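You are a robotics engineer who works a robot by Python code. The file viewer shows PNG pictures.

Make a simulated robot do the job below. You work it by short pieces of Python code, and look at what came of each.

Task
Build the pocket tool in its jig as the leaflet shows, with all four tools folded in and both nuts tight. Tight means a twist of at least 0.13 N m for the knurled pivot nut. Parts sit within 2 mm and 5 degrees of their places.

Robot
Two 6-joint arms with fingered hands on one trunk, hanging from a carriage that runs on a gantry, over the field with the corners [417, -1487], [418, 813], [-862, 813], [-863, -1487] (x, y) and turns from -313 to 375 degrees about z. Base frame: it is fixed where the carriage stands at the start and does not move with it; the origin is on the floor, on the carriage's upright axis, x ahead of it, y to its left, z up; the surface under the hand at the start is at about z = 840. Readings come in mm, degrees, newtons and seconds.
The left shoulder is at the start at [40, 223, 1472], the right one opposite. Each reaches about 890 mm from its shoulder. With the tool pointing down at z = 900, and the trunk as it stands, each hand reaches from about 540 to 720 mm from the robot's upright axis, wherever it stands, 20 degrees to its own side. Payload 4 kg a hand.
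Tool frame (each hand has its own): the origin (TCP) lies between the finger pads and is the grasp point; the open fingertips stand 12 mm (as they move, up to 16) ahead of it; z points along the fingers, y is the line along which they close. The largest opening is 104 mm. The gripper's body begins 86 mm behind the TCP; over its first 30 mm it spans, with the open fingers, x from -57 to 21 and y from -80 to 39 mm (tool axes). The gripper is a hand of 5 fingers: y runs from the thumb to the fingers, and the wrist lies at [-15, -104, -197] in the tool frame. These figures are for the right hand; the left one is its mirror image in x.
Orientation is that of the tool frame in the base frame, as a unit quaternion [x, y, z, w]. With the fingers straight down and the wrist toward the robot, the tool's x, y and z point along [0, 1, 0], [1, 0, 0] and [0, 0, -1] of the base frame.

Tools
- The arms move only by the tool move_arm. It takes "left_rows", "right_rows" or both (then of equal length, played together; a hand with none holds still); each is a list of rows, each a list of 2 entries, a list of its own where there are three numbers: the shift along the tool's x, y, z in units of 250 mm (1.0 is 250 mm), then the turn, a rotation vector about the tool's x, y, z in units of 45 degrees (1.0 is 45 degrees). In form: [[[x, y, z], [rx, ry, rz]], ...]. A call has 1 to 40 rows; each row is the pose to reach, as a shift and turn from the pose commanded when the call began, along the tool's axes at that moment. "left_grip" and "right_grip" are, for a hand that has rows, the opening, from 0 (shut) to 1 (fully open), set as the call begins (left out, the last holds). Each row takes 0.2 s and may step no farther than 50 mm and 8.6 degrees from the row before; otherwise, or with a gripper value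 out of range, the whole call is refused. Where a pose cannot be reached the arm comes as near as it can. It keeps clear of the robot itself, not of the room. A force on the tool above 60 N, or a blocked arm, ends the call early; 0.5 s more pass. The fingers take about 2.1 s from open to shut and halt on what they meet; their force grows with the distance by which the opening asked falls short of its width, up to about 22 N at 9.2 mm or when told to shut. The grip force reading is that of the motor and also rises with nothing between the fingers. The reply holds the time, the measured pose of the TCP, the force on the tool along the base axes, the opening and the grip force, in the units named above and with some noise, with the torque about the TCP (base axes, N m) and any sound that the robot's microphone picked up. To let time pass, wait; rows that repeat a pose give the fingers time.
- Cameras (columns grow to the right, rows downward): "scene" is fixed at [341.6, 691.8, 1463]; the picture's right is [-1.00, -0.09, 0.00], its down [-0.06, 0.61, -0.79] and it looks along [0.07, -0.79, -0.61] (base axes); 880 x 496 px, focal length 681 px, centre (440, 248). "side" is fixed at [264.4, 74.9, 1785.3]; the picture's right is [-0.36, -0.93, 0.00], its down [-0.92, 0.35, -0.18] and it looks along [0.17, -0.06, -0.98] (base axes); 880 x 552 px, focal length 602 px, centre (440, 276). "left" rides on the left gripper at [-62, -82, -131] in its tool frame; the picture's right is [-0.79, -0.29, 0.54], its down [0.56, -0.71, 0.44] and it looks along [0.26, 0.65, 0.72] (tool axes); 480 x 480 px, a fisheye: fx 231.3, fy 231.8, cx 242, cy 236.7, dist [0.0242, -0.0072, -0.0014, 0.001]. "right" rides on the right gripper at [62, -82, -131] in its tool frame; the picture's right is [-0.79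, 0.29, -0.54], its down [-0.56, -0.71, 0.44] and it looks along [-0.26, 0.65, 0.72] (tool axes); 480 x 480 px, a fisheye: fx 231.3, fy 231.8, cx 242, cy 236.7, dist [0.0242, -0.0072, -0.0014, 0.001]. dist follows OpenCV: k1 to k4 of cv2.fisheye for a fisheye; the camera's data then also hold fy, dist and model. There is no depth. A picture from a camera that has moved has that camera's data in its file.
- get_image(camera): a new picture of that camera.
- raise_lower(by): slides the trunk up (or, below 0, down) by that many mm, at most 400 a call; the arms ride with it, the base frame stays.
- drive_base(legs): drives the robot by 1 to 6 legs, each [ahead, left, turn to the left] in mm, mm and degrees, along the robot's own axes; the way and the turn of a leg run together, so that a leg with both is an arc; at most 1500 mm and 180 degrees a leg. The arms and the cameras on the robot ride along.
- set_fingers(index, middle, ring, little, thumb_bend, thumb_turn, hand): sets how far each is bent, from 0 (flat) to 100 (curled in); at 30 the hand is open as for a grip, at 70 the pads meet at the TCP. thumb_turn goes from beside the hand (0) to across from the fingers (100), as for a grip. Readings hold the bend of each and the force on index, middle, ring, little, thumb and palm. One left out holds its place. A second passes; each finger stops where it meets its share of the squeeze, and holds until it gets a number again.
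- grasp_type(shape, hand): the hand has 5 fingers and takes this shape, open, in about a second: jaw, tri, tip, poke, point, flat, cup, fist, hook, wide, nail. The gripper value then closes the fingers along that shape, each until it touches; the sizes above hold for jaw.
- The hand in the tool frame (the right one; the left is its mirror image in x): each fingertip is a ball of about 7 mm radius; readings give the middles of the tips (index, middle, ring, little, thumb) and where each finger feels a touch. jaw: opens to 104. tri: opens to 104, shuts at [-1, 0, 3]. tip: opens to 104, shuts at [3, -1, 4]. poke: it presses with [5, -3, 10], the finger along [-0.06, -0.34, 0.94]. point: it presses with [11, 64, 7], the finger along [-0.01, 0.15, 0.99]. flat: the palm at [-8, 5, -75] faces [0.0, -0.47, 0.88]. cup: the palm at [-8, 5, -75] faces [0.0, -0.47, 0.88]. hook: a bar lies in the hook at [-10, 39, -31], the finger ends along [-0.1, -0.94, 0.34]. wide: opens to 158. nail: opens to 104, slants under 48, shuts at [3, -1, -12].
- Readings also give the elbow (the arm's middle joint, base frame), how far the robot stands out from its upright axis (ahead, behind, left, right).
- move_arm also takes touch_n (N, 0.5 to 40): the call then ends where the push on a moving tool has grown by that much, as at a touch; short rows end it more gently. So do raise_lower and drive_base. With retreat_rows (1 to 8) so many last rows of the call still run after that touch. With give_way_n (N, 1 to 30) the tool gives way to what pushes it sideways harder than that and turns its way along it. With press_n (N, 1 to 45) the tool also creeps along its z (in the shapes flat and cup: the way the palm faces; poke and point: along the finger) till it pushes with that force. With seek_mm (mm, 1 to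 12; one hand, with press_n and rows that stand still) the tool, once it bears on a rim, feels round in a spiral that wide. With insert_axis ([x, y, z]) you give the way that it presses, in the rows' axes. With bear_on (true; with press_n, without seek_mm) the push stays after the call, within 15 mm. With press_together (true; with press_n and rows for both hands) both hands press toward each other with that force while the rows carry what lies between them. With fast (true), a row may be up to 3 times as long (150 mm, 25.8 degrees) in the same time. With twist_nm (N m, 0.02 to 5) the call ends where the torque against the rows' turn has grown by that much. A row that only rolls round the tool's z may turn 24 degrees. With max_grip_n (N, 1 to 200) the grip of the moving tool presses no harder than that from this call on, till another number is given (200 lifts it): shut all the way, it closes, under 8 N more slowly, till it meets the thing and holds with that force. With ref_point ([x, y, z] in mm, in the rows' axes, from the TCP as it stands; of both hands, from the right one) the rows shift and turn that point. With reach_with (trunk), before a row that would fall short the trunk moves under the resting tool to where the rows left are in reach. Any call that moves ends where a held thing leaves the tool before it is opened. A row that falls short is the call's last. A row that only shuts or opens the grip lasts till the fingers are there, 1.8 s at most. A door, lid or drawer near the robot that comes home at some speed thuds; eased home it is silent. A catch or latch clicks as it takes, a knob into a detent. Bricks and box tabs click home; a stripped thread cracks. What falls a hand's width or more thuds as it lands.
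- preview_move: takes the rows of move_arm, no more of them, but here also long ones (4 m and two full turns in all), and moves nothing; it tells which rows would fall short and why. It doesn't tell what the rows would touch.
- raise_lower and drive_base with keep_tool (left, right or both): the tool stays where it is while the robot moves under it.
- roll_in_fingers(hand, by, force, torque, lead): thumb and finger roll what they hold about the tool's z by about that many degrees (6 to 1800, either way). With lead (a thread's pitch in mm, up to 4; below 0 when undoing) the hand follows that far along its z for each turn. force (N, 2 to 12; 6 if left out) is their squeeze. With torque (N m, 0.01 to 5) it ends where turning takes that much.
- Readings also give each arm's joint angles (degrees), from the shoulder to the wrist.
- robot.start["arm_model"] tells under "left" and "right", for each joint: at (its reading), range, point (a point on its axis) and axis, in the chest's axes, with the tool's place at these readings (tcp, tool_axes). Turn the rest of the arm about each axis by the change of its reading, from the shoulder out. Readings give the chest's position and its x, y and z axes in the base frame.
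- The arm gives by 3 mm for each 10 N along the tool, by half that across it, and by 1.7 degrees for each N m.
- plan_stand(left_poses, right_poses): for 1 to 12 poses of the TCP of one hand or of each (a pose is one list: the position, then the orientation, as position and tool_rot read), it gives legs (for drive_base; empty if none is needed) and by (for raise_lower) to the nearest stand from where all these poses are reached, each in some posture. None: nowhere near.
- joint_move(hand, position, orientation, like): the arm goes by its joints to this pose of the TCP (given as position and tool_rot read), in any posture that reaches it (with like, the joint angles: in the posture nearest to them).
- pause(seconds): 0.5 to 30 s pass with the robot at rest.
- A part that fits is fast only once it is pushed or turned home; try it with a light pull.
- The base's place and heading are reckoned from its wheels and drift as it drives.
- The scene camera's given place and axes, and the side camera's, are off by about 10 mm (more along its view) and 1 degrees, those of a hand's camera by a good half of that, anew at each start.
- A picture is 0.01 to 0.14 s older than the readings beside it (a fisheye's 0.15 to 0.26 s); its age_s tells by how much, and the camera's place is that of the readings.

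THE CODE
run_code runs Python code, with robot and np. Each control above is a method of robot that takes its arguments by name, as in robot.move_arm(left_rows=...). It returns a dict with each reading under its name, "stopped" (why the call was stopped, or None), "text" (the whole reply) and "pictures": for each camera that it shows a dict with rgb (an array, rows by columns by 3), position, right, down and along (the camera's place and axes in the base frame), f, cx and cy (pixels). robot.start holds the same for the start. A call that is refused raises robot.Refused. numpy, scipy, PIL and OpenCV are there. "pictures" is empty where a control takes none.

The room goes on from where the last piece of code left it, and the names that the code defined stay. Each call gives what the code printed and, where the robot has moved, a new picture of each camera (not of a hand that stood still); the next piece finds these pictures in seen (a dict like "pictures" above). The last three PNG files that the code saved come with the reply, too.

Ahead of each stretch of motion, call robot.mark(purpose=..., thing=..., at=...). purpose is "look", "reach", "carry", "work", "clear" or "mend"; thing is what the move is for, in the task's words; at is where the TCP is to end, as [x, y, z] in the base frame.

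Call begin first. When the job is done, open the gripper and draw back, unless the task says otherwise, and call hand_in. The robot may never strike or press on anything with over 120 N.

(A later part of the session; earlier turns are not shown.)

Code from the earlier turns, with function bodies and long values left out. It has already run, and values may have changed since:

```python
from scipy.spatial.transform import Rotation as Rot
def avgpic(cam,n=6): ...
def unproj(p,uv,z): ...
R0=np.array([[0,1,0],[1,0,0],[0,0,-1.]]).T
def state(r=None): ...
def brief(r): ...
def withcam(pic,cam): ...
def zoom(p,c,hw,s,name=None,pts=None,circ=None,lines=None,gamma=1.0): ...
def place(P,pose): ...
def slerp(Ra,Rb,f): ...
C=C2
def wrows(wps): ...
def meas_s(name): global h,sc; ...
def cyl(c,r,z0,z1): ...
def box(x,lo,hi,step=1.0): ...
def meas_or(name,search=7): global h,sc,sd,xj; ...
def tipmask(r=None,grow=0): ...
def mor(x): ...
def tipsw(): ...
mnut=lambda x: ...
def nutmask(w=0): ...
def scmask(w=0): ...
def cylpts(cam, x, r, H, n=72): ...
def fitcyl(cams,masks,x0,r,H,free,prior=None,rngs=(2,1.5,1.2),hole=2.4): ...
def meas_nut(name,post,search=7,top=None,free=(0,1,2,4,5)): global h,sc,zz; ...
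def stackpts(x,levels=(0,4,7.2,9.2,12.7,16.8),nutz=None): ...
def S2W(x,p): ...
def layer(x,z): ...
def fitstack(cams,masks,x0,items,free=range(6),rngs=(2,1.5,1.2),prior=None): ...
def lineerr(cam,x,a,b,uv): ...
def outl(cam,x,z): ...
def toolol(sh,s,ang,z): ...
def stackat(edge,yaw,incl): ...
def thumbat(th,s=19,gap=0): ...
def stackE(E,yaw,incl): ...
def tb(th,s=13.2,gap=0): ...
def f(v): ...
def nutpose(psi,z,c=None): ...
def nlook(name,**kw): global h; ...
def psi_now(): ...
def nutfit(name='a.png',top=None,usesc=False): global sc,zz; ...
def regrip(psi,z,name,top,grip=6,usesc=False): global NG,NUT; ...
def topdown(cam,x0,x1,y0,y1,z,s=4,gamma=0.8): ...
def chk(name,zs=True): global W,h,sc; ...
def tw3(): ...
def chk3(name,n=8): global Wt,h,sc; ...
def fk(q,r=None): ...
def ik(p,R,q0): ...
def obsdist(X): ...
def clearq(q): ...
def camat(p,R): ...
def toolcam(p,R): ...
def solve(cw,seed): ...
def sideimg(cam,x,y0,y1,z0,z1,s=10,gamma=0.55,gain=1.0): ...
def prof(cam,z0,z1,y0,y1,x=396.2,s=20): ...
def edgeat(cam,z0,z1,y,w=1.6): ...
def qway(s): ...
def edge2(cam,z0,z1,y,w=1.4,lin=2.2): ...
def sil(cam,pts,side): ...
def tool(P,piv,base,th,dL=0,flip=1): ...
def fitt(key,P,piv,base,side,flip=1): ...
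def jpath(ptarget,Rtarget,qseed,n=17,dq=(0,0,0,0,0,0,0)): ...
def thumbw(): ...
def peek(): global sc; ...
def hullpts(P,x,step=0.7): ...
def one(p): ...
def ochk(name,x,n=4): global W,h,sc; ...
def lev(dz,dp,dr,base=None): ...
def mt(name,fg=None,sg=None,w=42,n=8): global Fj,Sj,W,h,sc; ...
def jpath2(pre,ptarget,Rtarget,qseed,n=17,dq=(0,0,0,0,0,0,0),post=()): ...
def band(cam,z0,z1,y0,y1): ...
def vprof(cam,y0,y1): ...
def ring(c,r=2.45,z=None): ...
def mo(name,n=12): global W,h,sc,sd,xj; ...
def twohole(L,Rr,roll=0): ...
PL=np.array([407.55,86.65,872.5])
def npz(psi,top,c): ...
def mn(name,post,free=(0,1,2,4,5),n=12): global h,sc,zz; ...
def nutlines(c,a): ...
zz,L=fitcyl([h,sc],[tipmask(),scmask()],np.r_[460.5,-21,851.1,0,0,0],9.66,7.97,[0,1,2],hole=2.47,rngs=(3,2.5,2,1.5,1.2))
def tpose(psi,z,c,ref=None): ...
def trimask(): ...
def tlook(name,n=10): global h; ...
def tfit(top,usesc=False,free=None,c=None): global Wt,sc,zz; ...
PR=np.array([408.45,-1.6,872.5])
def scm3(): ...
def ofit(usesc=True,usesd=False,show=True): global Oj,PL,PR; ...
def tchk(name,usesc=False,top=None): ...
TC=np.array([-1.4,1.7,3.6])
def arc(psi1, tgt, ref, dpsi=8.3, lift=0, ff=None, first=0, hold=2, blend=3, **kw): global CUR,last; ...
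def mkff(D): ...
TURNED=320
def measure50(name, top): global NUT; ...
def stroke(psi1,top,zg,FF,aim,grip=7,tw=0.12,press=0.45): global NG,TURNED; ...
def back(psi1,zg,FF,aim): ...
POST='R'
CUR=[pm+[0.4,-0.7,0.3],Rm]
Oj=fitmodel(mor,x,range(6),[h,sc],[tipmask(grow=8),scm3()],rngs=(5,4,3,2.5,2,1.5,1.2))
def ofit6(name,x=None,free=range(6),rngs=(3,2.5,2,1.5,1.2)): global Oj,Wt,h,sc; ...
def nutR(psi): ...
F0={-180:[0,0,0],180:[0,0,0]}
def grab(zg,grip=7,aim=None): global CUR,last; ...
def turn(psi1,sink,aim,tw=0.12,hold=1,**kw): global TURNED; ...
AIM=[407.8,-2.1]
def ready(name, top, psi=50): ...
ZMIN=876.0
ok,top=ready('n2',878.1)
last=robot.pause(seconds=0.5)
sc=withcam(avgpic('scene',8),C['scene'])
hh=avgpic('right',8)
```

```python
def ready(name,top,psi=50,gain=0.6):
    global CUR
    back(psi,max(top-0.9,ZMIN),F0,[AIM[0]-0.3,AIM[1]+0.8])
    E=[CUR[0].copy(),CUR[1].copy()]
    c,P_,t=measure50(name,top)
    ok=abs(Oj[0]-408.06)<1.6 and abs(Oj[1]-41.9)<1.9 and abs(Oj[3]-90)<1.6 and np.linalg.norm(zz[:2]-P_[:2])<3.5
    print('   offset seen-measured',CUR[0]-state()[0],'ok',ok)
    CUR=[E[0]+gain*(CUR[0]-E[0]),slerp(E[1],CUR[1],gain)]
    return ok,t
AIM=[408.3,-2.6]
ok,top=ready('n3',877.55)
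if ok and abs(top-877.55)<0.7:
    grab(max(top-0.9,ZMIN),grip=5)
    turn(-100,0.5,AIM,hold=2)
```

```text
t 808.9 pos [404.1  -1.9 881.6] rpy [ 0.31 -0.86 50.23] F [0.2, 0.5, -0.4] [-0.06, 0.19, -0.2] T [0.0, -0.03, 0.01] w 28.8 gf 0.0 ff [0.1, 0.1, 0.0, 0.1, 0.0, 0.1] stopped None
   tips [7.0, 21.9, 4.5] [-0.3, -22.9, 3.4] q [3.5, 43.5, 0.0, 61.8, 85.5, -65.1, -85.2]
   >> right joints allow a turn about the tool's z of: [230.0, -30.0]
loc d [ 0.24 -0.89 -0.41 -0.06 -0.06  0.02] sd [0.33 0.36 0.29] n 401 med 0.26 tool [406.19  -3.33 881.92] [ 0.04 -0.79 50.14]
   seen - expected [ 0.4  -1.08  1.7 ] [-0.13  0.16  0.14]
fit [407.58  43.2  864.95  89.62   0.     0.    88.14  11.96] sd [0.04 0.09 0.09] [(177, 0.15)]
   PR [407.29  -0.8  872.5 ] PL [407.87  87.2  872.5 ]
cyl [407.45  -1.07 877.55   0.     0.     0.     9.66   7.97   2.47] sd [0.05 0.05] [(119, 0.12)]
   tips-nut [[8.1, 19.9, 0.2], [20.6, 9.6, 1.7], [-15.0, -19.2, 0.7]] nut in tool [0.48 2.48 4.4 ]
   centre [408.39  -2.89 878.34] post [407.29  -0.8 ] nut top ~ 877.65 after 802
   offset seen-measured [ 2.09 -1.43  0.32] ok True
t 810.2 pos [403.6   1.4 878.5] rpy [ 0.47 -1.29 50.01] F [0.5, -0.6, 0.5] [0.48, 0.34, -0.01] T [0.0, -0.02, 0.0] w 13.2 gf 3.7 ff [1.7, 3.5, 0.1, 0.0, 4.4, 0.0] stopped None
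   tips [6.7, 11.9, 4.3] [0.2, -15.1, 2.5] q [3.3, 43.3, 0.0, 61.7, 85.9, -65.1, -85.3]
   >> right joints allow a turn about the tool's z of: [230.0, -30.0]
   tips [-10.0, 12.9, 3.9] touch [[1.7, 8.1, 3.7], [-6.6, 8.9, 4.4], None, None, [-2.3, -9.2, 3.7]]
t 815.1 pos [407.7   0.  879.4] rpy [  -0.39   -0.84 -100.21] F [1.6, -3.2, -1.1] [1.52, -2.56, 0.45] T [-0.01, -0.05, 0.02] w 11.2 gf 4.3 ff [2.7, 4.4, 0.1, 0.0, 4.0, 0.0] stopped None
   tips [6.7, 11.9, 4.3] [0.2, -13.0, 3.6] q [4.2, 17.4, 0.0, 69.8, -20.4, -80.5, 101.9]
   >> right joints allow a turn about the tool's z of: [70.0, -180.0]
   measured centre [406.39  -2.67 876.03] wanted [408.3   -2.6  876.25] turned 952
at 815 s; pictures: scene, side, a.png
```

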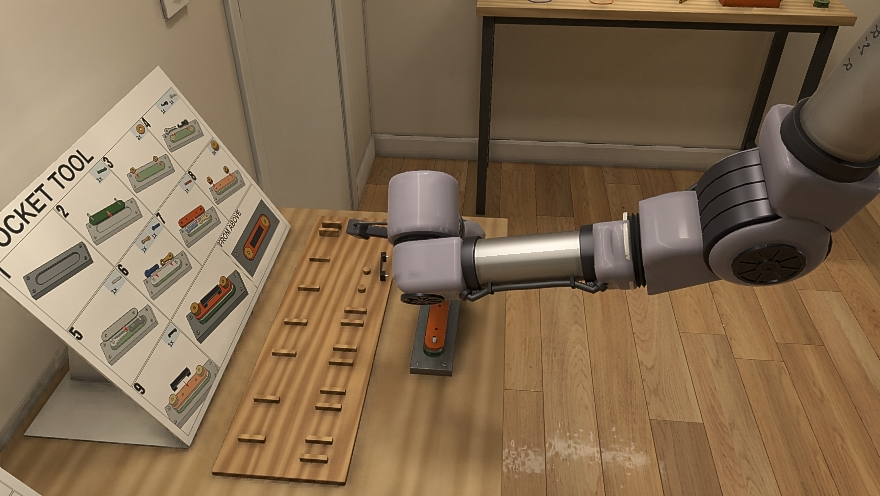

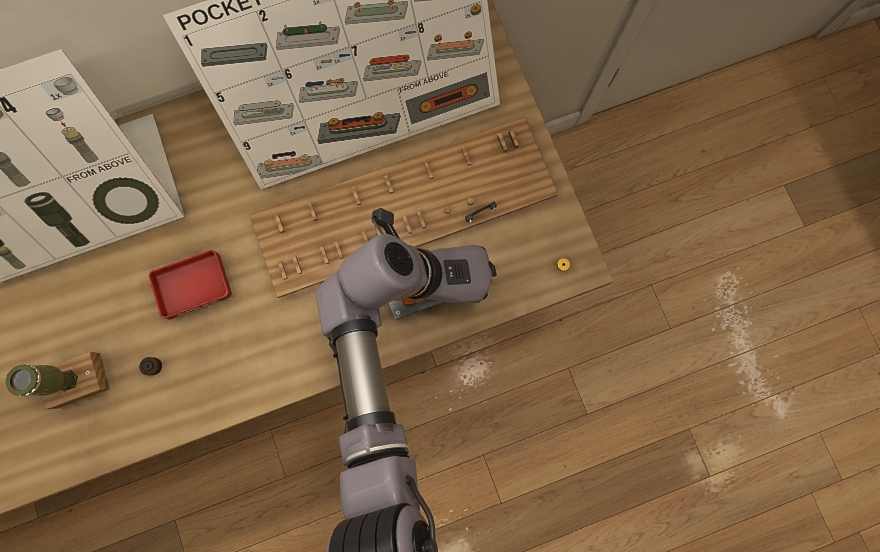

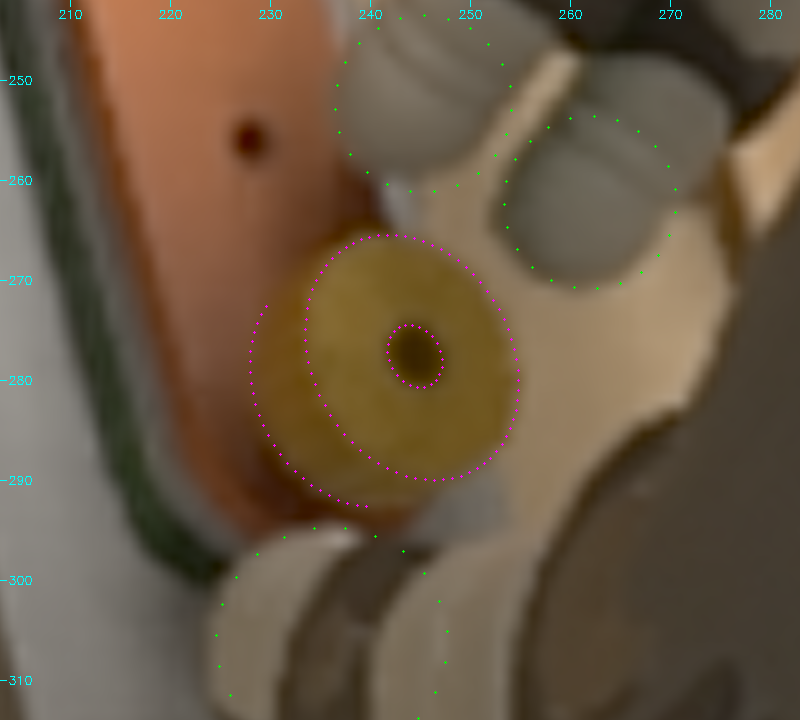

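```python
def ready(name,top,psi=50,gain=0.3):
    global CUR
    P_=PR if POST=='R' else PL
    back(psi,max(top-0.9,ZMIN),F0,P_)
    E=[CUR[0].copy(),CUR[1].copy()]
    c,P_,t=measure50(name,top)
    ok=abs(Oj[0]-408.06)<1.6 and abs(Oj[1]-41.9)<1.9 and abs(Oj[3]-90)<1.6 and np.linalg.norm(zz[:2]-P_[:2])<3.5
    print('   offset seen-measured',CUR[0]-state()[0],'ok',ok)
    CUR=[E[0]+gain*(CUR[0]-E[0]),slerp(E[1],CUR[1],gain)]
    return ok,t
CUR[0]=CUR[0]+np.array([-0.25,0.6,-0.3])
AIM=[409.0,-3.2]
ok,top=ready('n4',877.25)
if ok and abs(top-877.25)<0.7:
    grab(max(top-0.9,ZMIN),grip=5)
    turn(-100,0.4,AIM,hold=2,blend=1.3)
```

```text
t 821.1 pos [403.7  -0.2 880.3] rpy [ 0.46 -0.93 50.37] F [-0.2, -0.5, 0.7] [-0.37, 0.38, 0.26] T [-0.03, -0.01, -0.02] w 30.4 gf 0.1 ff [0.0, 0.0, 0.0, 0.0, 0.0, 0.0] stopped None
   tips [6.9, 22.2, 4.0] [0.5, -22.7, 3.4] q [3.5, 43.3, 0.0, 61.7, 85.6, -65.3, -85.3]
   >> right joints allow a turn about the tool's z of: [230.0, -30.0]
loc d [-0.56  1.44 -0.41 -0.05 -0.14 -0.18] sd [0.33 0.36 0.29] n 391 med 0.18 tool [403.96  -1.33 880.02] [ 0.37 -1.14 50.09]
   seen - expected [-1.12 -0.08  0.1 ] [0.34 0.19 0.1 ]
fit [407.53  43.17 864.95  89.69   0.     0.    88.14  11.96] sd [0.05 0.09 0.11] [(166, 0.18)]
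   PR [407.3   -0.83 872.5 ] PL [407.77  87.17 872.5 ]
cyl [407.57  -1.   877.25   0.     0.     0.     9.66   7.97   2.47] sd [0.06 0.06] [(119, 0.15)]
   tips-nut [[6.0, 22.0, -0.7], [18.4, 10.8, -0.6], [-17.9, -16.6, -1.1]] nut in tool [-2.57  2.51  2.81]
   centre [406.15  -0.85 876.45] post [407.3   -0.83] nut top ~ 877.51 after 952
   offset seen-measured [ 0.26 -1.13 -0.28] ok True
t 822.3 pos [403.6   0.2 880.1] rpy [ 0.61 -1.   50.22] F [0.7, 0.9, -0.3] [0.23, 0.86, 0.43] T [-0.01, 0.0, -0.01] w 12.5 gf 3.4 ff [1.8, 2.6, 0.0, 0.1, 2.7, 0.1] stopped None
   tips [7.3, 12.3, 4.4] [-0.4, -15.8, 3.2] q [3.5, 43.3, 0.0, 61.8, 85.6, -65.3, -85.2]
   >> right joints allow a turn about the tool's z of: [230.0, -30.0]
   tips [-9.9, 12.6, 3.5] touch [[3.0, 8.1, 3.9], [-7.1, 7.9, 4.3], None, None, [-0.8, -10.1, 2.8]]
t 827.2 pos [409.3  -1.8 881.1] rpy [ -0.39  -0.84 -99.87] F [0.1, -2.4, -0.1] [0.68, -1.98, 0.27] T [0.01, -0.01, 0.04] w 11.0 gf 5.4 ff [2.0, 3.8, 0.0, 0.1, 3.5, 0.0] stopped None
   tips [6.4, 10.8, 3.7] [0.1, -15.4, 3.1] q [4.4, 17.5, 0.0, 69.5, -20.3, -80.3, 101.5]
   >> right joints allow a turn about the tool's z of: [70.0, -180.0]
   measured centre [408.    -4.48 877.73] wanted [409.    -3.2  876.21] turned 1102
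at 827 s; pictures: scene, side, a.png
```

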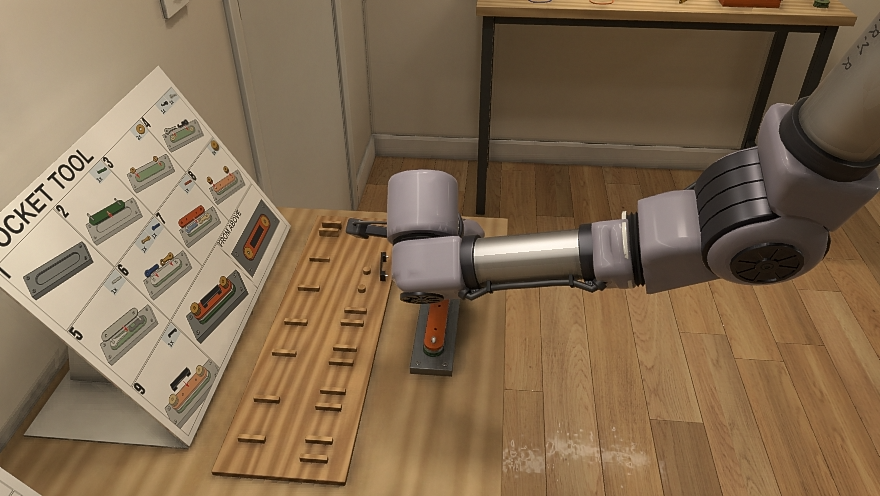

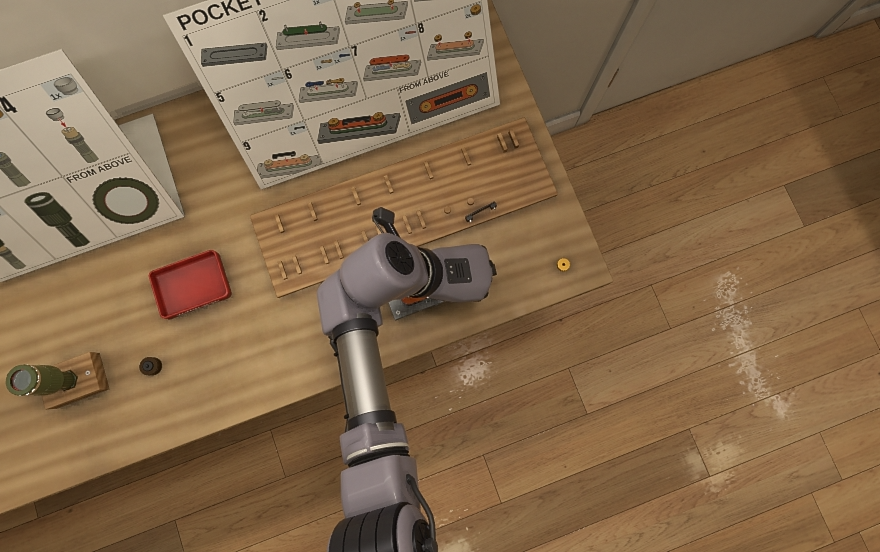

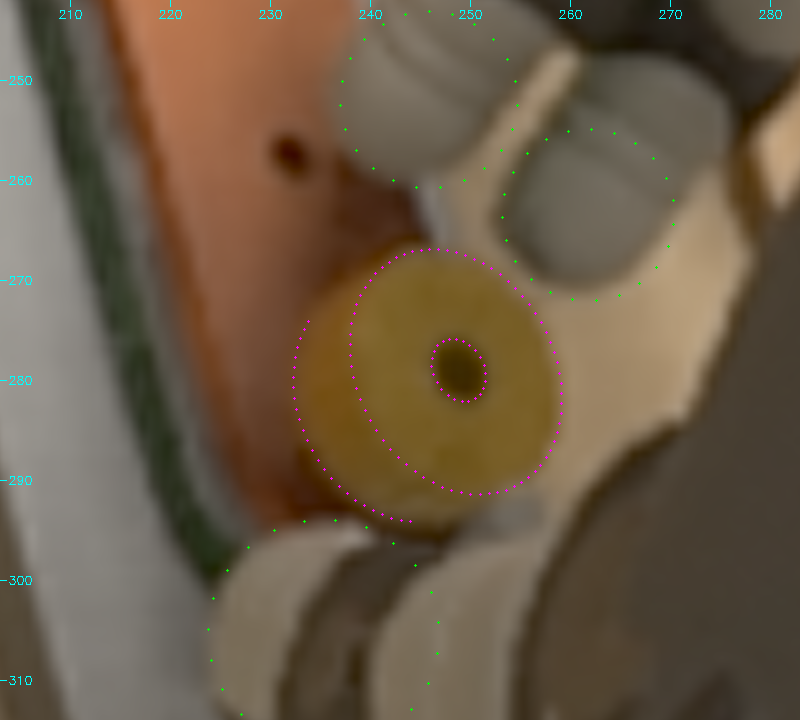

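```python
OFS=np.array([0.7,-1.3,0.2])
def turn(psi1,sink,aim,tw=0.12,hold=1,**kw):
    global TURNED,CUR
    ps=psi_now(); c=CUR[0]+CUR[1]@TC
    arc(psi1,[aim[0],aim[1],c[2]-sink],TC,hold=hold,twist_nm=tw,**kw)
    pm,Rm=state(); ps1=Rot.from_matrix(Rm@R0.T).as_euler('ZYX',degrees=True)[0]; TURNED+=round(ps-ps1)
    if last['stopped'] or abs(ps1-psi1)>3: CUR=[pm+OFS,Rm]
    print('   measured centre',pm+Rm@TC+OFS,'wanted',CUR[0]+CUR[1]@TC,'turned',TURNED)
    return last['stopped']
AIM=[408.6,-2.2]
def pred(): return 878.45-(TURNED-502)/360*0.8
for nm_ in ('n5','n6'):
    t0=pred(); ok,top=ready(nm_,t0)
    if not(ok and abs(top-t0)<0.8): print('HALT'); break
    grab(max(t0-1.0,ZMIN),grip=5)
    if min(last['right_finger forces'][k] for k in (0,1,4))<0.8: print('HALT grip'); break
    if turn(-100,0.3,AIM,tw=0.08,hold=2,blend=1.5): break
    if abs(last['right_grip_width']-11.5)>2.5: print('HALT width'); break
```

```text
t 833.1 pos [405.5   2.  879.6] rpy [-0.01 -0.98 49.87] F [1.0, -0.1, 0.0] [-0.27, -0.15, 0.22] T [0.0, 0.0, 0.01] w 30.6 gf 0.0 ff [0.1, 0.0, 0.1, 0.1, 0.0, 0.0] stopped None
   tips [8.2, 22.3, 4.7] [-0.5, -23.3, 3.4] q [2.8, 43.4, 0.0, 62.6, 85.7, -64.4, -84.8]
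   >> right joints allow a turn about the tool's z of: [230.0, -30.0]
loc d [ 0.14 -0.29 -1.66 -0.02 -0.06  0.02] sd [0.33 0.36 0.3 ] n 391 med 0.23 tool [404.12  -1.26 880.59] [-0.1  -0.89 49.88]
   seen - expected [-0.97  0.02  0.81] [-0.15 -0.01 -0.12]
fit [407.56  42.97 864.95  89.62   0.     0.    88.14  11.96] sd [0.05 0.09 0.1 ] [(168, 0.15)]
   PR [407.27  -1.03 872.5 ] PL [407.86  86.97 872.5 ]
cyl [407.38  -1.04 877.12   0.     0.     0.     9.66   7.97   2.47] sd [0.06 0.06] [(118, 0.19)]
   tips-nut [[5.5, 22.9, -0.9], [19.0, 10.3, -0.1], [-17.2, -17.6, -0.3]] nut in tool [-2.35  2.21  3.51]
   centre [406.33  -0.82 877.02] post [407.27  -1.03] nut top ~ 877.24 after 1102
   offset seen-measured [-1.38 -3.26  0.99] ok True
t 834.9 pos [404.8  -0.4 878.2] rpy [-0.05 -0.87 49.87] F [1.2, 0.6, 0.7] [0.07, 0.65, 0.1] T [0.01, 0.01, 0.03] w 13.2 gf 3.7 ff [1.7, 2.1, 0.0, 0.0, 3.0, 0.0] stopped None
   tips [6.8, 12.6, 3.9] [-0.4, -14.9, 3.5] q [2.9, 43.3, 0.0, 62.3, 85.6, -64.4, -84.9]
   >> right joints allow a turn about the tool's z of: [230.0, -30.0]
   tips [-9.6, 14.1, 4.0] touch [[3.3, 8.1, 3.6], [-6.5, 8.4, 3.5], None, None, [-1.8, -9.5, 3.1]]
t 839.6 pos [409.9  -0.  879.1] rpy [  -0.16   -0.82 -100.1 ] F [0.7, -3.9, 0.2] [0.43, -2.62, 0.03] T [-0.01, 0.03, 0.06] w 13.3 gf 4.9 ff [1.9, 4.2, 0.1, 0.1, 2.9, 0.0] stopped None
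   tips [6.6, 11.6, 4.6] [-0.1, -14.8, 2.5] q [4.4, 17.3, 0.0, 69.3, -20.5, -80.1, 102.0]
   >> right joints allow a turn about the tool's z of: [70.0, -180.0]
   measured centre [408.9   -2.78 875.73] wanted [408.6   -2.2  875.82] turned 1252
t 845.4 pos [404.3  -0.4 879.6] rpy [ 0.35 -0.97 50.01] F [0.0, 0.6, -0.6] [-0.2, 0.27, -0.17] T [0.03, -0.02, -0.01] w 31.1 gf 0.2 ff [0.0, 0.0, 0.0, 0.0, 0.0, 0.1] stopped None
   tips [7.9, 23.3, 3.4] [-0.7, -23.1, 3.4] q [3.5, 43.3, 0.0, 61.6, 85.7, -64.9, -85.3]
   >> right joints allow a turn about the tool's z of: [230.0, -30.0]
loc d [ 0.91  0.02 -0.64 -0.02 -0.08 -0.  ] sd [0.33 0.36 0.29] n 398 med 0.24 tool [405.87  -2.   880.19] [ 0.18 -1.06 49.95]
   seen - expected [ 0.81 -0.52  0.62] [ 0.16  0.1  -0.04]
fit [407.58  43.07 864.95  89.72   0.     0.    88.14  11.96] sd [0.05 0.09 0.1 ] [(177, 0.18)]
   PR [407.36  -0.93 872.5 ] PL [407.8   87.07 872.5 ]
cyl [407.46  -0.92 876.78   0.     0.     0.     9.66   7.97   2.47] sd [0.06 0.06] [(116, 0.14)]
   tips-nut [[8.0, 22.7, 0.5], [21.3, 10.8, -0.5], [-15.2, -18.4, -0.4]] nut in tool [-0.53  1.78  3.44]
   centre [408.07  -1.54 876.62] post [407.36  -0.93] nut top ~ 876.89 after 1252
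   offset seen-measured [ 1.57 -1.6   0.59] ok True
t 846.7 pos [404.1  -0.1 879.8] rpy [ 0.25 -1.01 49.87] F [0.9, 1.0, 0.0] [0.36, 0.39, 0.26] T [0.02, -0.03, 0.01] w 13.9 gf 3.4 ff [1.4, 2.1, 0.0, 0.0, 3.0, 0.1] stopped None
   tips [6.7, 12.9, 4.1] [-0.4, -16.6, 2.2] q [3.2, 43.4, 0.0, 62.0, 85.7, -64.7, -85.0]
   >> right joints allow a turn about the tool's z of: [230.0, -30.0]
   tips [-10.5, 13.4, 4.1] touch [[5.5, 8.2, 4.6], [-8.1, 8.2, 3.5], None, None, [-0.7, -9.2, 2.7]]
t 851.2 pos [409.8  -0.5 879.7] rpy [ -0.23  -1.29 -99.98] F [0.3, -3.0, 0.2] [-0.03, -3.02, -0.35] T [0.0, 0.01, 0.02] w 12.9 gf 5.3 ff [2.0, 4.6, 0.0, 0.0, 3.7, 0.1] stopped None
   tips [6.7, 12.9, 4.1] [-1.1, -13.6, 3.0] q [4.3, 17.2, 0.0, 69.3, -21.1, -80.0, 102.1]
   >> right joints allow a turn about the tool's z of: [70.0, -180.0]
   measured centre [408.8   -3.31 876.34] wanted [408.6  -2.2 875.7] turned 1402
at 851 s; pictures: scene, side, a.png
```

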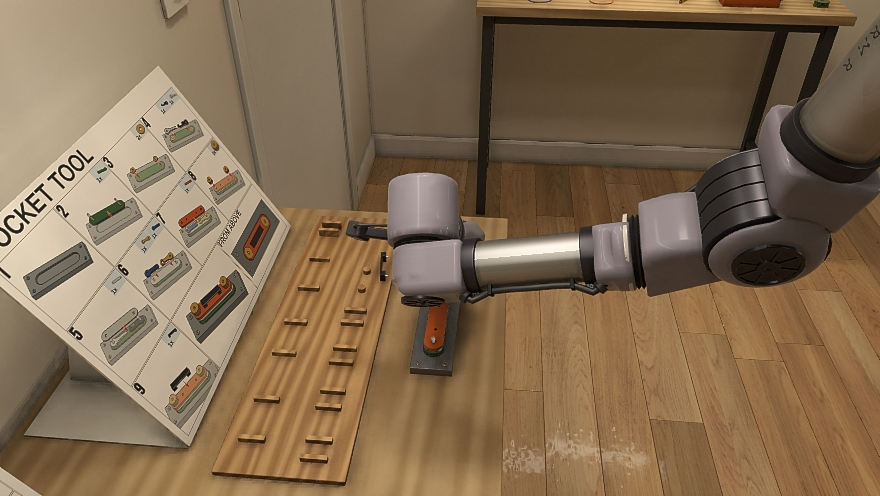

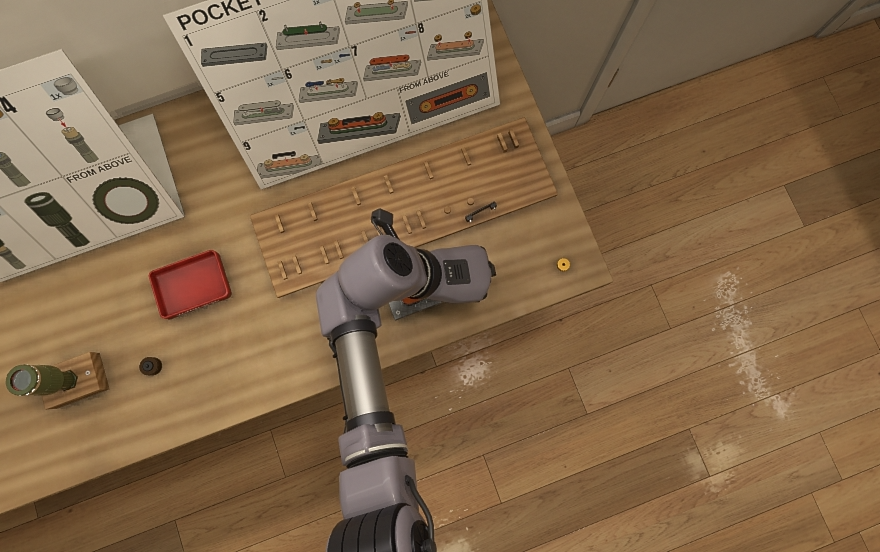

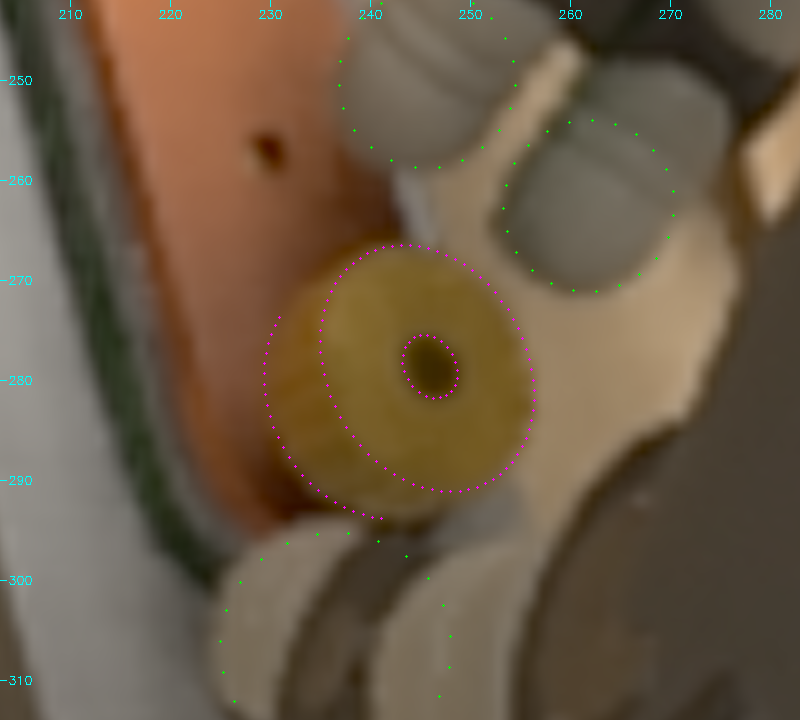

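```python
AIM=[408.5,-3.3]; ZMIN=875.9
def pred(): return 878.45-(TURNED-502)/360*0.78
def cycles(names,tw=0.08,grip=5,psi1=-100,psi0=50):
    for nm_ in names:
        t0=pred(); ok,top=ready(nm_,t0,psi=psi0)
        if not(ok and abs(top-t0)<0.8): print('HALT'); break
        grab(max(t0-1.0,ZMIN),grip=grip)
        if min(last['right_finger forces'][k] for k in (0,1,4))<0.6: print('HALT grip'); break
        if turn(psi1,0.3,AIM,tw=tw,hold=2,blend=1.5): break
        if abs(last['right_grip_width']-12)>3: print('HALT width'); break
cycles(('n7','n8','n9'))
```

```text
t 857.1 pos [405.1  -0.3 878.3] rpy [ 0.21 -0.9  50.01] F [0.2, 0.5, -0.5] [-0.41, 0.12, -0.27] T [-0.04, 0.03, 0.0] w 30.7 gf 0.1 ff [0.0, 0.0, 0.0, 0.1, 0.0, 0.0] stopped None
   tips [7.0, 21.8, 4.0] [0.1, -23.8, 3.1] q [3.3, 43.2, 0.0, 61.9, 85.2, -64.8, -84.9]
   >> right joints allow a turn about the tool's z of: [230.0, -30.0]
loc d [ 1.53  1.22 -0.74 -0.01 -0.08  0.01] sd [0.32 0.36 0.29] n 399 med 0.22 tool [405.13  -1.52 879.01] [ 0.15 -0.72 49.9 ]
   seen - expected [-0.03 -0.15 -0.46] [-0.12  0.3  -0.1 ]
fit [407.45  42.99 864.95  89.68   0.     0.    88.14  11.96] sd [0.05 0.09 0.1 ] [(168, 0.17)]
   PR [407.21  -1.01 872.5 ] PL [407.7   86.99 872.5 ]
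cyl [407.35  -0.92 876.5    0.     0.     0.     9.66   7.97   2.47] sd [0.06 0.06] [(118, 0.17)]
   tips-nut [[7.1, 21.4, -1.2], [20.4, 10.3, -1.7], [-17.0, -17.9, -0.9]] nut in tool [-1.32  1.86  2.53]
   centre [407.31  -1.08 875.43] post [407.21  -1.01] nut top ~ 876.7 after 1402
   offset seen-measured [ 0.03 -1.22  0.71] ok True
t 858.4 pos [404.9  -0.4 878.2] rpy [ 0.28 -0.75 49.87] F [0.2, -0.4, 1.0] [0.56, 0.52, 0.31] T [-0.01, 0.0, -0.03] w 14.2 gf 5.3 ff [1.9, 2.2, 0.1, 0.0, 3.3, 0.0] stopped None
   tips [6.4, 13.8, 3.5] [-0.4, -14.3, 3.9] q [3.3, 43.2, 0.0, 62.0, 85.2, -64.7, -84.8]
   >> right joints allow a turn about the tool's z of: [230.0, -30.0]
   tips [-10.1, 12.9, 4.7] touch [[4.9, 8.5, 4.6], [-6.7, 7.7, 3.6], None, None, [-1.2, -8.6, 3.1]]
t 863.2 pos [408.6  -0.5 880.9] rpy [  -0.05   -0.7  -100.1 ] F [-0.6, -2.6, -0.1] [0.38, -1.88, -0.09] T [0.0, 0.05, 0.0] w 13.5 gf 4.9 ff [1.6, 4.0, 0.0, 0.1, 2.8, 0.0] stopped None
   tips [6.6, 12.3, 3.8] [1.0, -14.4, 3.6] q [4.1, 17.5, 0.0, 69.8, -20.1, -80.1, 101.9]
   >> right joints allow a turn about the tool's z of: [70.0, -180.0]
   measured centre [407.61  -3.27 877.52] wanted [408.5  -3.3 875.6] turned 1552
t 868.8 pos [404.   -0.2 878.5] rpy [ 0.1  -0.94 49.87] F [-0.5, -0.1, 0.0] [-0.23, -0.11, 0.26] T [-0.04, -0.03, 0.0] w 30.5 gf 0.2 ff [0.1, 0.1, 0.0, 0.0, 0.0, 0.1] stopped None
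   tips [7.6, 20.9, 4.3] [0.0, -23.1, 3.5] q [3.3, 43.2, 0.0, 61.7, 85.5, -64.7, -85.4]
   >> right joints allow a turn about the tool's z of: [230.0, -30.0]
loc d [ 0.89 -0.04 -0.79 -0.04 -0.11 -0.13] sd [0.33 0.37 0.3 ] n 398 med 0.29 tool [404.89  -1.5  878.25] [ 0.05 -0.91 49.91]
   seen - expected [-0.11 -0.04 -1.22] [-0.04  0.09 -0.09]
fit [407.6   43.21 864.95  89.39   0.     0.    88.14  11.96] sd [0.05 0.1  0.11] [(158, 0.18)]
   PR [407.13  -0.78 872.5 ] PL [408.07  87.21 872.5 ]
cyl [407.37  -1.   876.18   0.     0.     0.     9.66   7.97   2.47] sd [0.06 0.06] [(110, 0.17)]
   tips-nut [[5.9, 21.2, -1.9], [19.4, 11.0, -2.0], [-16.7, -17.4, -1.8]] nut in tool [-1.57  1.95  2.11]
   centre [407.09  -1.06 874.68] post [407.13  -0.78] nut top ~ 876.39 after 1552
   offset seen-measured [ 0.89 -1.3  -0.25] ok True
t 870.7 pos [404.6   0.6 879.4] rpy [ 0.1  -0.94 49.87] F [0.8, 1.6, -0.1] [0.69, 0.72, 0.06] T [-0.02, 0.0, 0.05] w 13.1 gf 4.0 ff [1.7, 2.7, 0.1, 0.1, 2.9, 0.0] stopped None
   tips [7.1, 12.6, 3.9] [1.0, -15.7, 2.5] q [3.2, 43.3, 0.0, 62.0, 85.6, -64.6, -85.2]
   >> right joints allow a turn about the tool's z of: [230.0, -30.0]
   tips [-9.6, 13.6, 3.7] touch [[3.2, 7.2, 3.2], [-6.7, 7.1, 4.1], None, None, [-1.0, -9.7, 3.0]]
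t 876.1 pos [410.1  -0.3 879.2] rpy [ -0.05  -0.81 -99.64] F [1.1, -1.3, 0.8] [0.48, -0.95, -0.05] T [0.04, -0.05, 0.01] w 14.3 gf 4.8 ff [2.3, 3.5, 0.1, 0.0, 3.8, 0.0] stopped None
   tips [6.1, 10.6, 3.7] [-0.3, -14.7, 1.9] q [3.9, 17.6, 0.0, 69.9, -20.3, -79.7, 101.6]
   >> right joints allow a turn about the tool's z of: [70.0, -180.0]
   measured centre [409.12  -3.09 875.83] wanted [408.5  -3.3 875.6] turned 1702
t 882.1 pos [405.   -0.6 879.1] rpy [ 0.07 -1.19 50.12] F [0.2, -0.2, -0.5] [-0.31, -0.03, 0.47] T [0.01, -0.02, -0.01] w 31.3 gf 0.0 ff [0.0, 0.1, 0.0, 0.1, 0.0, 0.1] stopped None
   tips [7.5, 22.3, 3.5] [-0.3, -22.6, 2.5] q [3.2, 43.3, 0.0, 62.0, 85.8, -64.8, -85.4]
   >> right joints allow a turn about the tool's z of: [230.0, -30.0]
loc d [ 0.68  0.04  0.05 -0.03 -0.05 -0.02] sd [0.3  0.37 0.29] n 399 med 0.27 tool [405.62  -0.73 880.29] [ 0.04 -1.1  50.19]
   seen - expected [0.7  0.5  0.82] [ 0.1  -0.03  0.19]
fit [408.12  43.34 864.95  89.1    0.     0.    88.14  11.96] sd [0.05 0.08 0.1 ] [(172, 0.13)]
   PR [407.42  -0.66 872.5 ] PL [408.81  87.33 872.5 ]
cyl [407.57  -1.   875.85   0.     0.     0.     9.66   7.97   2.47] sd [0.06 0.06] [(105, 0.11)]
   tips-nut [[7.2, 23.0, 1.4], [20.7, 11.5, 0.9], [-15.5, -16.5, 1.5]] nut in tool [-1.67  0.96  4.46]
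   centre [407.83  -0.27 876.72] post [407.42  -0.66] nut top ~ 875.93 after 1702
   offset seen-measured [ 0.62 -0.13  1.19] ok True
t 884.0 pos [405.4  -0.4 879. ] rpy [ 0.03 -1.09 50.12] F [0.4, 0.4, -0.6] [0.07, 0.71, -0.16] T [-0.02, -0.01, 0.01] w 13.9 gf 3.5 ff [1.7, 1.6, 0.0, 0.1, 2.4, 0.0] stopped None
   tips [5.4, 10.8, 3.9] [-0.2, -15.2, 3.2] q [3.2, 43.3, 0.0, 62.0, 85.8, -64.7, -85.3]
   >> right joints allow a turn about the tool's z of: [230.0, -30.0]
   tips [-9.6, 13.2, 4.2] touch [[3.8, 6.4, 3.1], [-7.7, 7.4, 4.1], None, None, [-2.3, -10.2, 3.6]]
t 888.9 pos [410.6  -0.9 880.9] rpy [ -0.28  -0.71 -99.98] F [0.7, 0.3, 3.1] [0.56, 0.55, 2.87] T [0.05, 0.08, -0.05] w 6.5 gf 3.7 ff [0.1, 0.0, 0.0, 0.1, 0.0, 0.1] stopped None
   tips [6.2, 5.6, 4.1] [-0.2, -11.5, 2.7] q [4.2, 17.6, 0.0, 69.8, -19.9, -80.2, 101.7]
   >> right joints allow a turn about the tool's z of: [70.0, -180.0]
   measured centre [409.6   -3.67 877.53] wanted [408.5  -3.3 875.6] turned 1852
HALT width
at 889 s; pictures: scene, right, side, a.png
```

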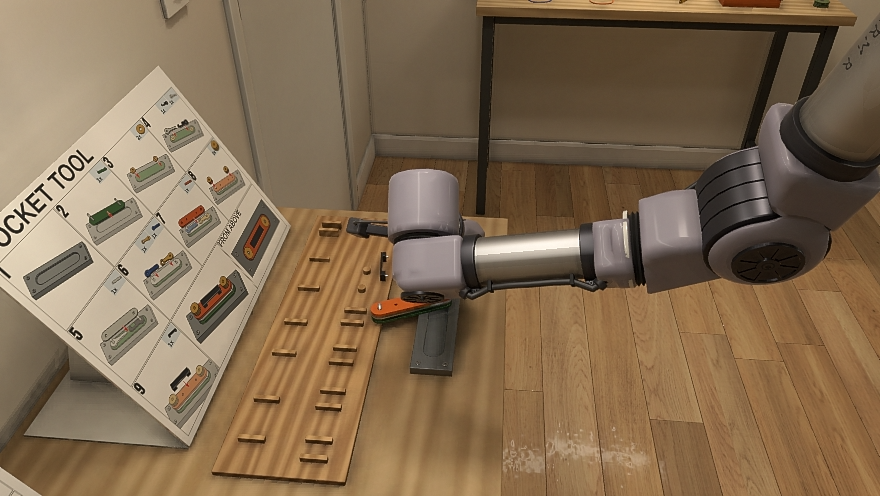

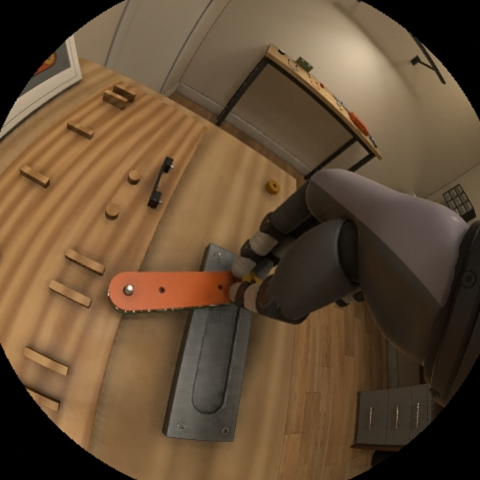

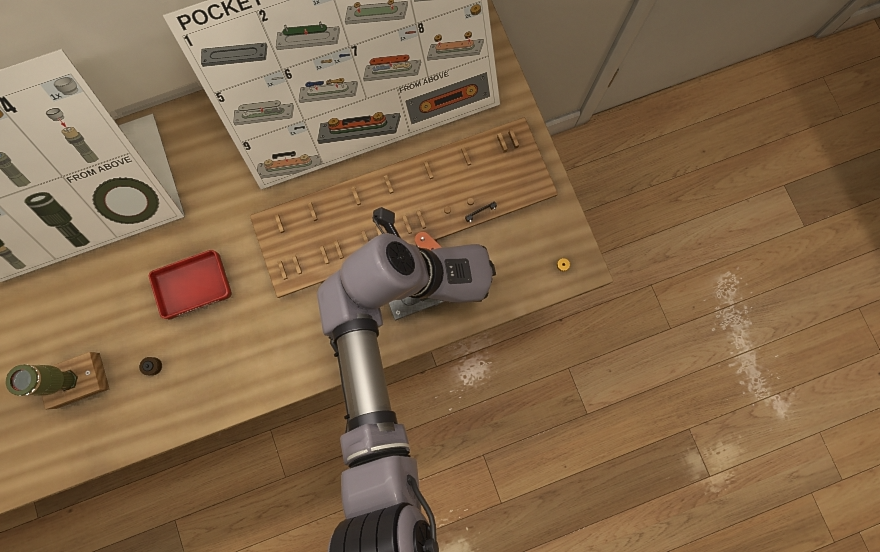

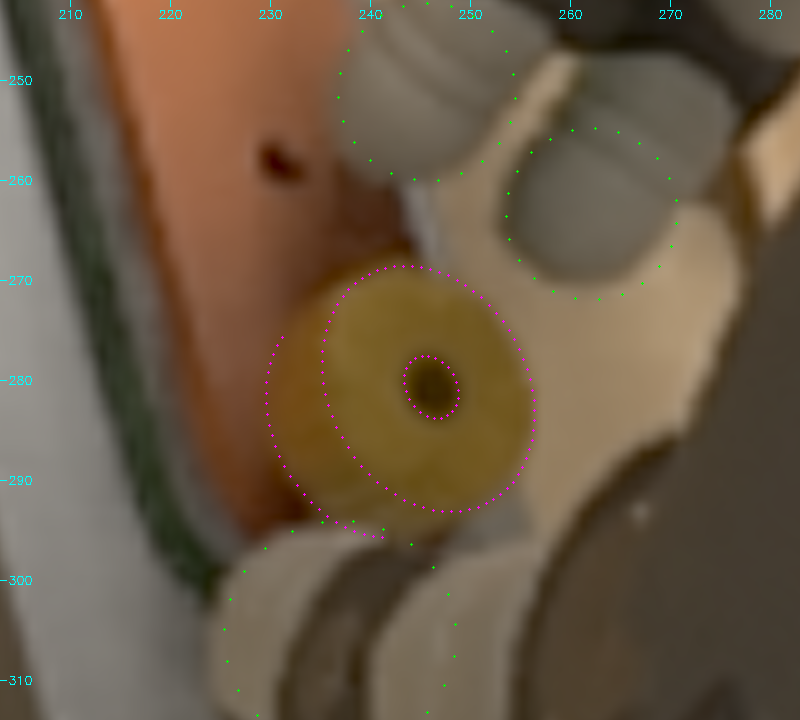

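```python
sc=withcam(avgpic('scene',16),C['scene'])
zoom(sc,(415,318),(55,40),10,'b.png',gamma=0.7)
hh=avgpic('right',16)
zoom(hh,(195,290),(95,55),6,'a.png',gamma=0.6)
sd=avgpic('side',12)
zoom(sd,(425,260),(50,45),8,'c.png',gamma=0.7)
print(last['right_fingertips'],last['right_touch'],last['right_bend'])
print(last['text'])
```

```text
Traceback (most recent call last):
  File "code356", line 8, in <module>
    print(last['right_fingertips'],last['right_touch'],last['right_bend'])
                                   ~~~~^^^^^^^^^^^^^^^
KeyError: 'right_touch'
at 890 s; pictures: b.png, a.png, c.png
```

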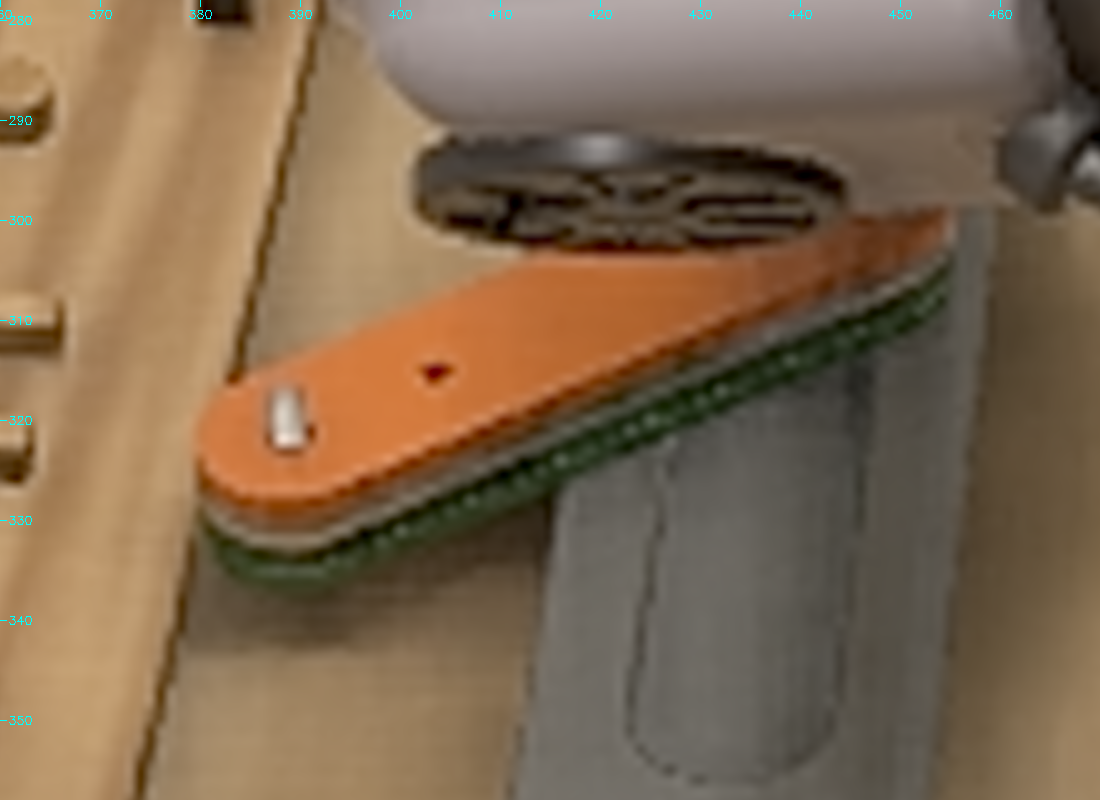

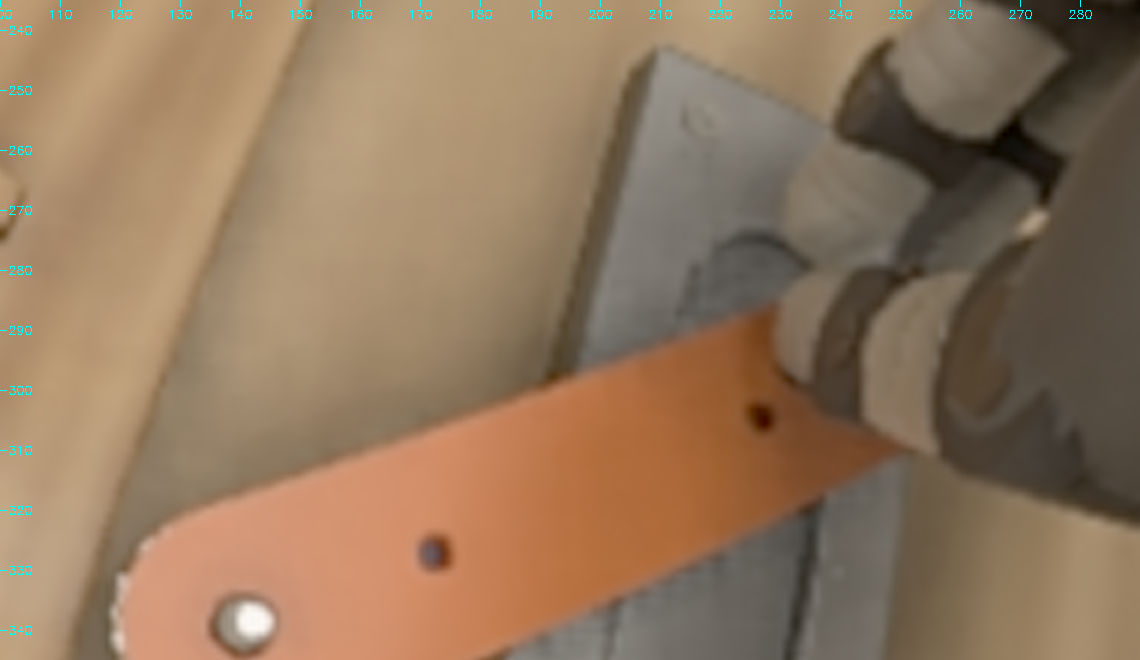

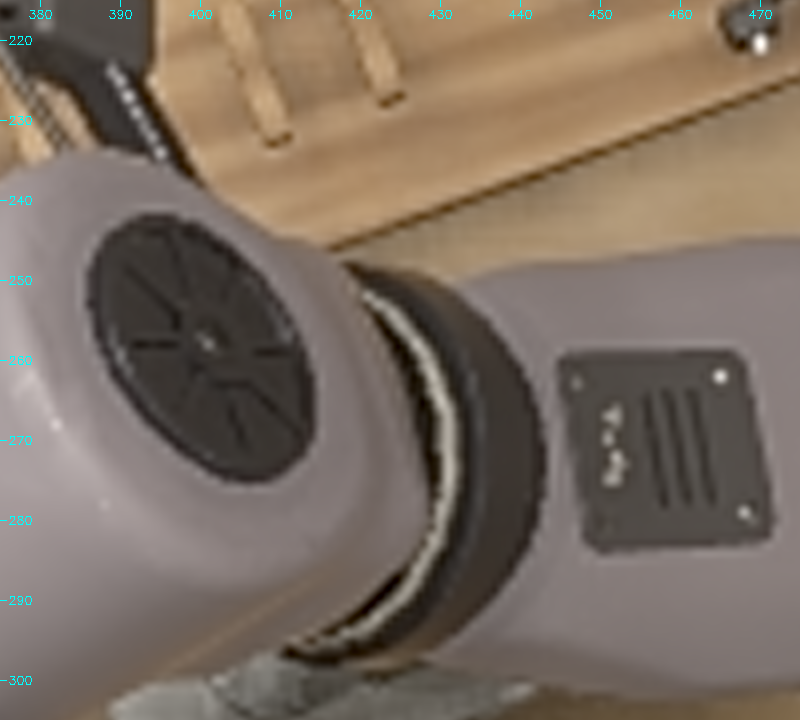

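```python
last=robot.pause(seconds=0.5); brief(last); print(last['right_fingertips'],last.get('right_touch'),last['right_bend'])
sc=withcam(avgpic('scene',16),C['scene'])
for px in [(388.8,321),(403.4,315.2)]:
    print([unproj(sc,px,z).round(1).tolist() for z in (865,867.6,870)])
```

```text
t 890.2 pos [409.   -0.9 879.4] rpy [ -0.27  -0.83 -99.87] F [0.3, -1.9, 2.0] [0.29, -0.21, 1.64] T [0.01, -0.01, -0.03] w 2.9 gf 0.1 ff [0.1, 0.0, 0.0, 0.1, 0.1, 0.1] stopped None
   tips [6.0, 3.7, 4.4] [-0.1, -9.3, 1.6] q [4.2, 17.6, 0.0, 69.6, -20.0, -79.9, 101.7]
[[6.0, 3.7, 4.4], [-9.9, 8.2, 2.8], [-27.5, -6.1, -60.9], [-42.4, -7.9, -67.3], [-0.1, -9.3, 1.6]] None [71.0, 70.0, 99.0, 100.0, 67.0, 100.0]
[[468.4, 56.1, 865.0], [467.9, 58.9, 867.6], [467.4, 61.4, 870.0]]
[[451.1, 43.5, 865.0], [450.6, 46.3, 867.6], [450.2, 48.8, 870.0]]
at 891 s; pictures: scene, right, side
```

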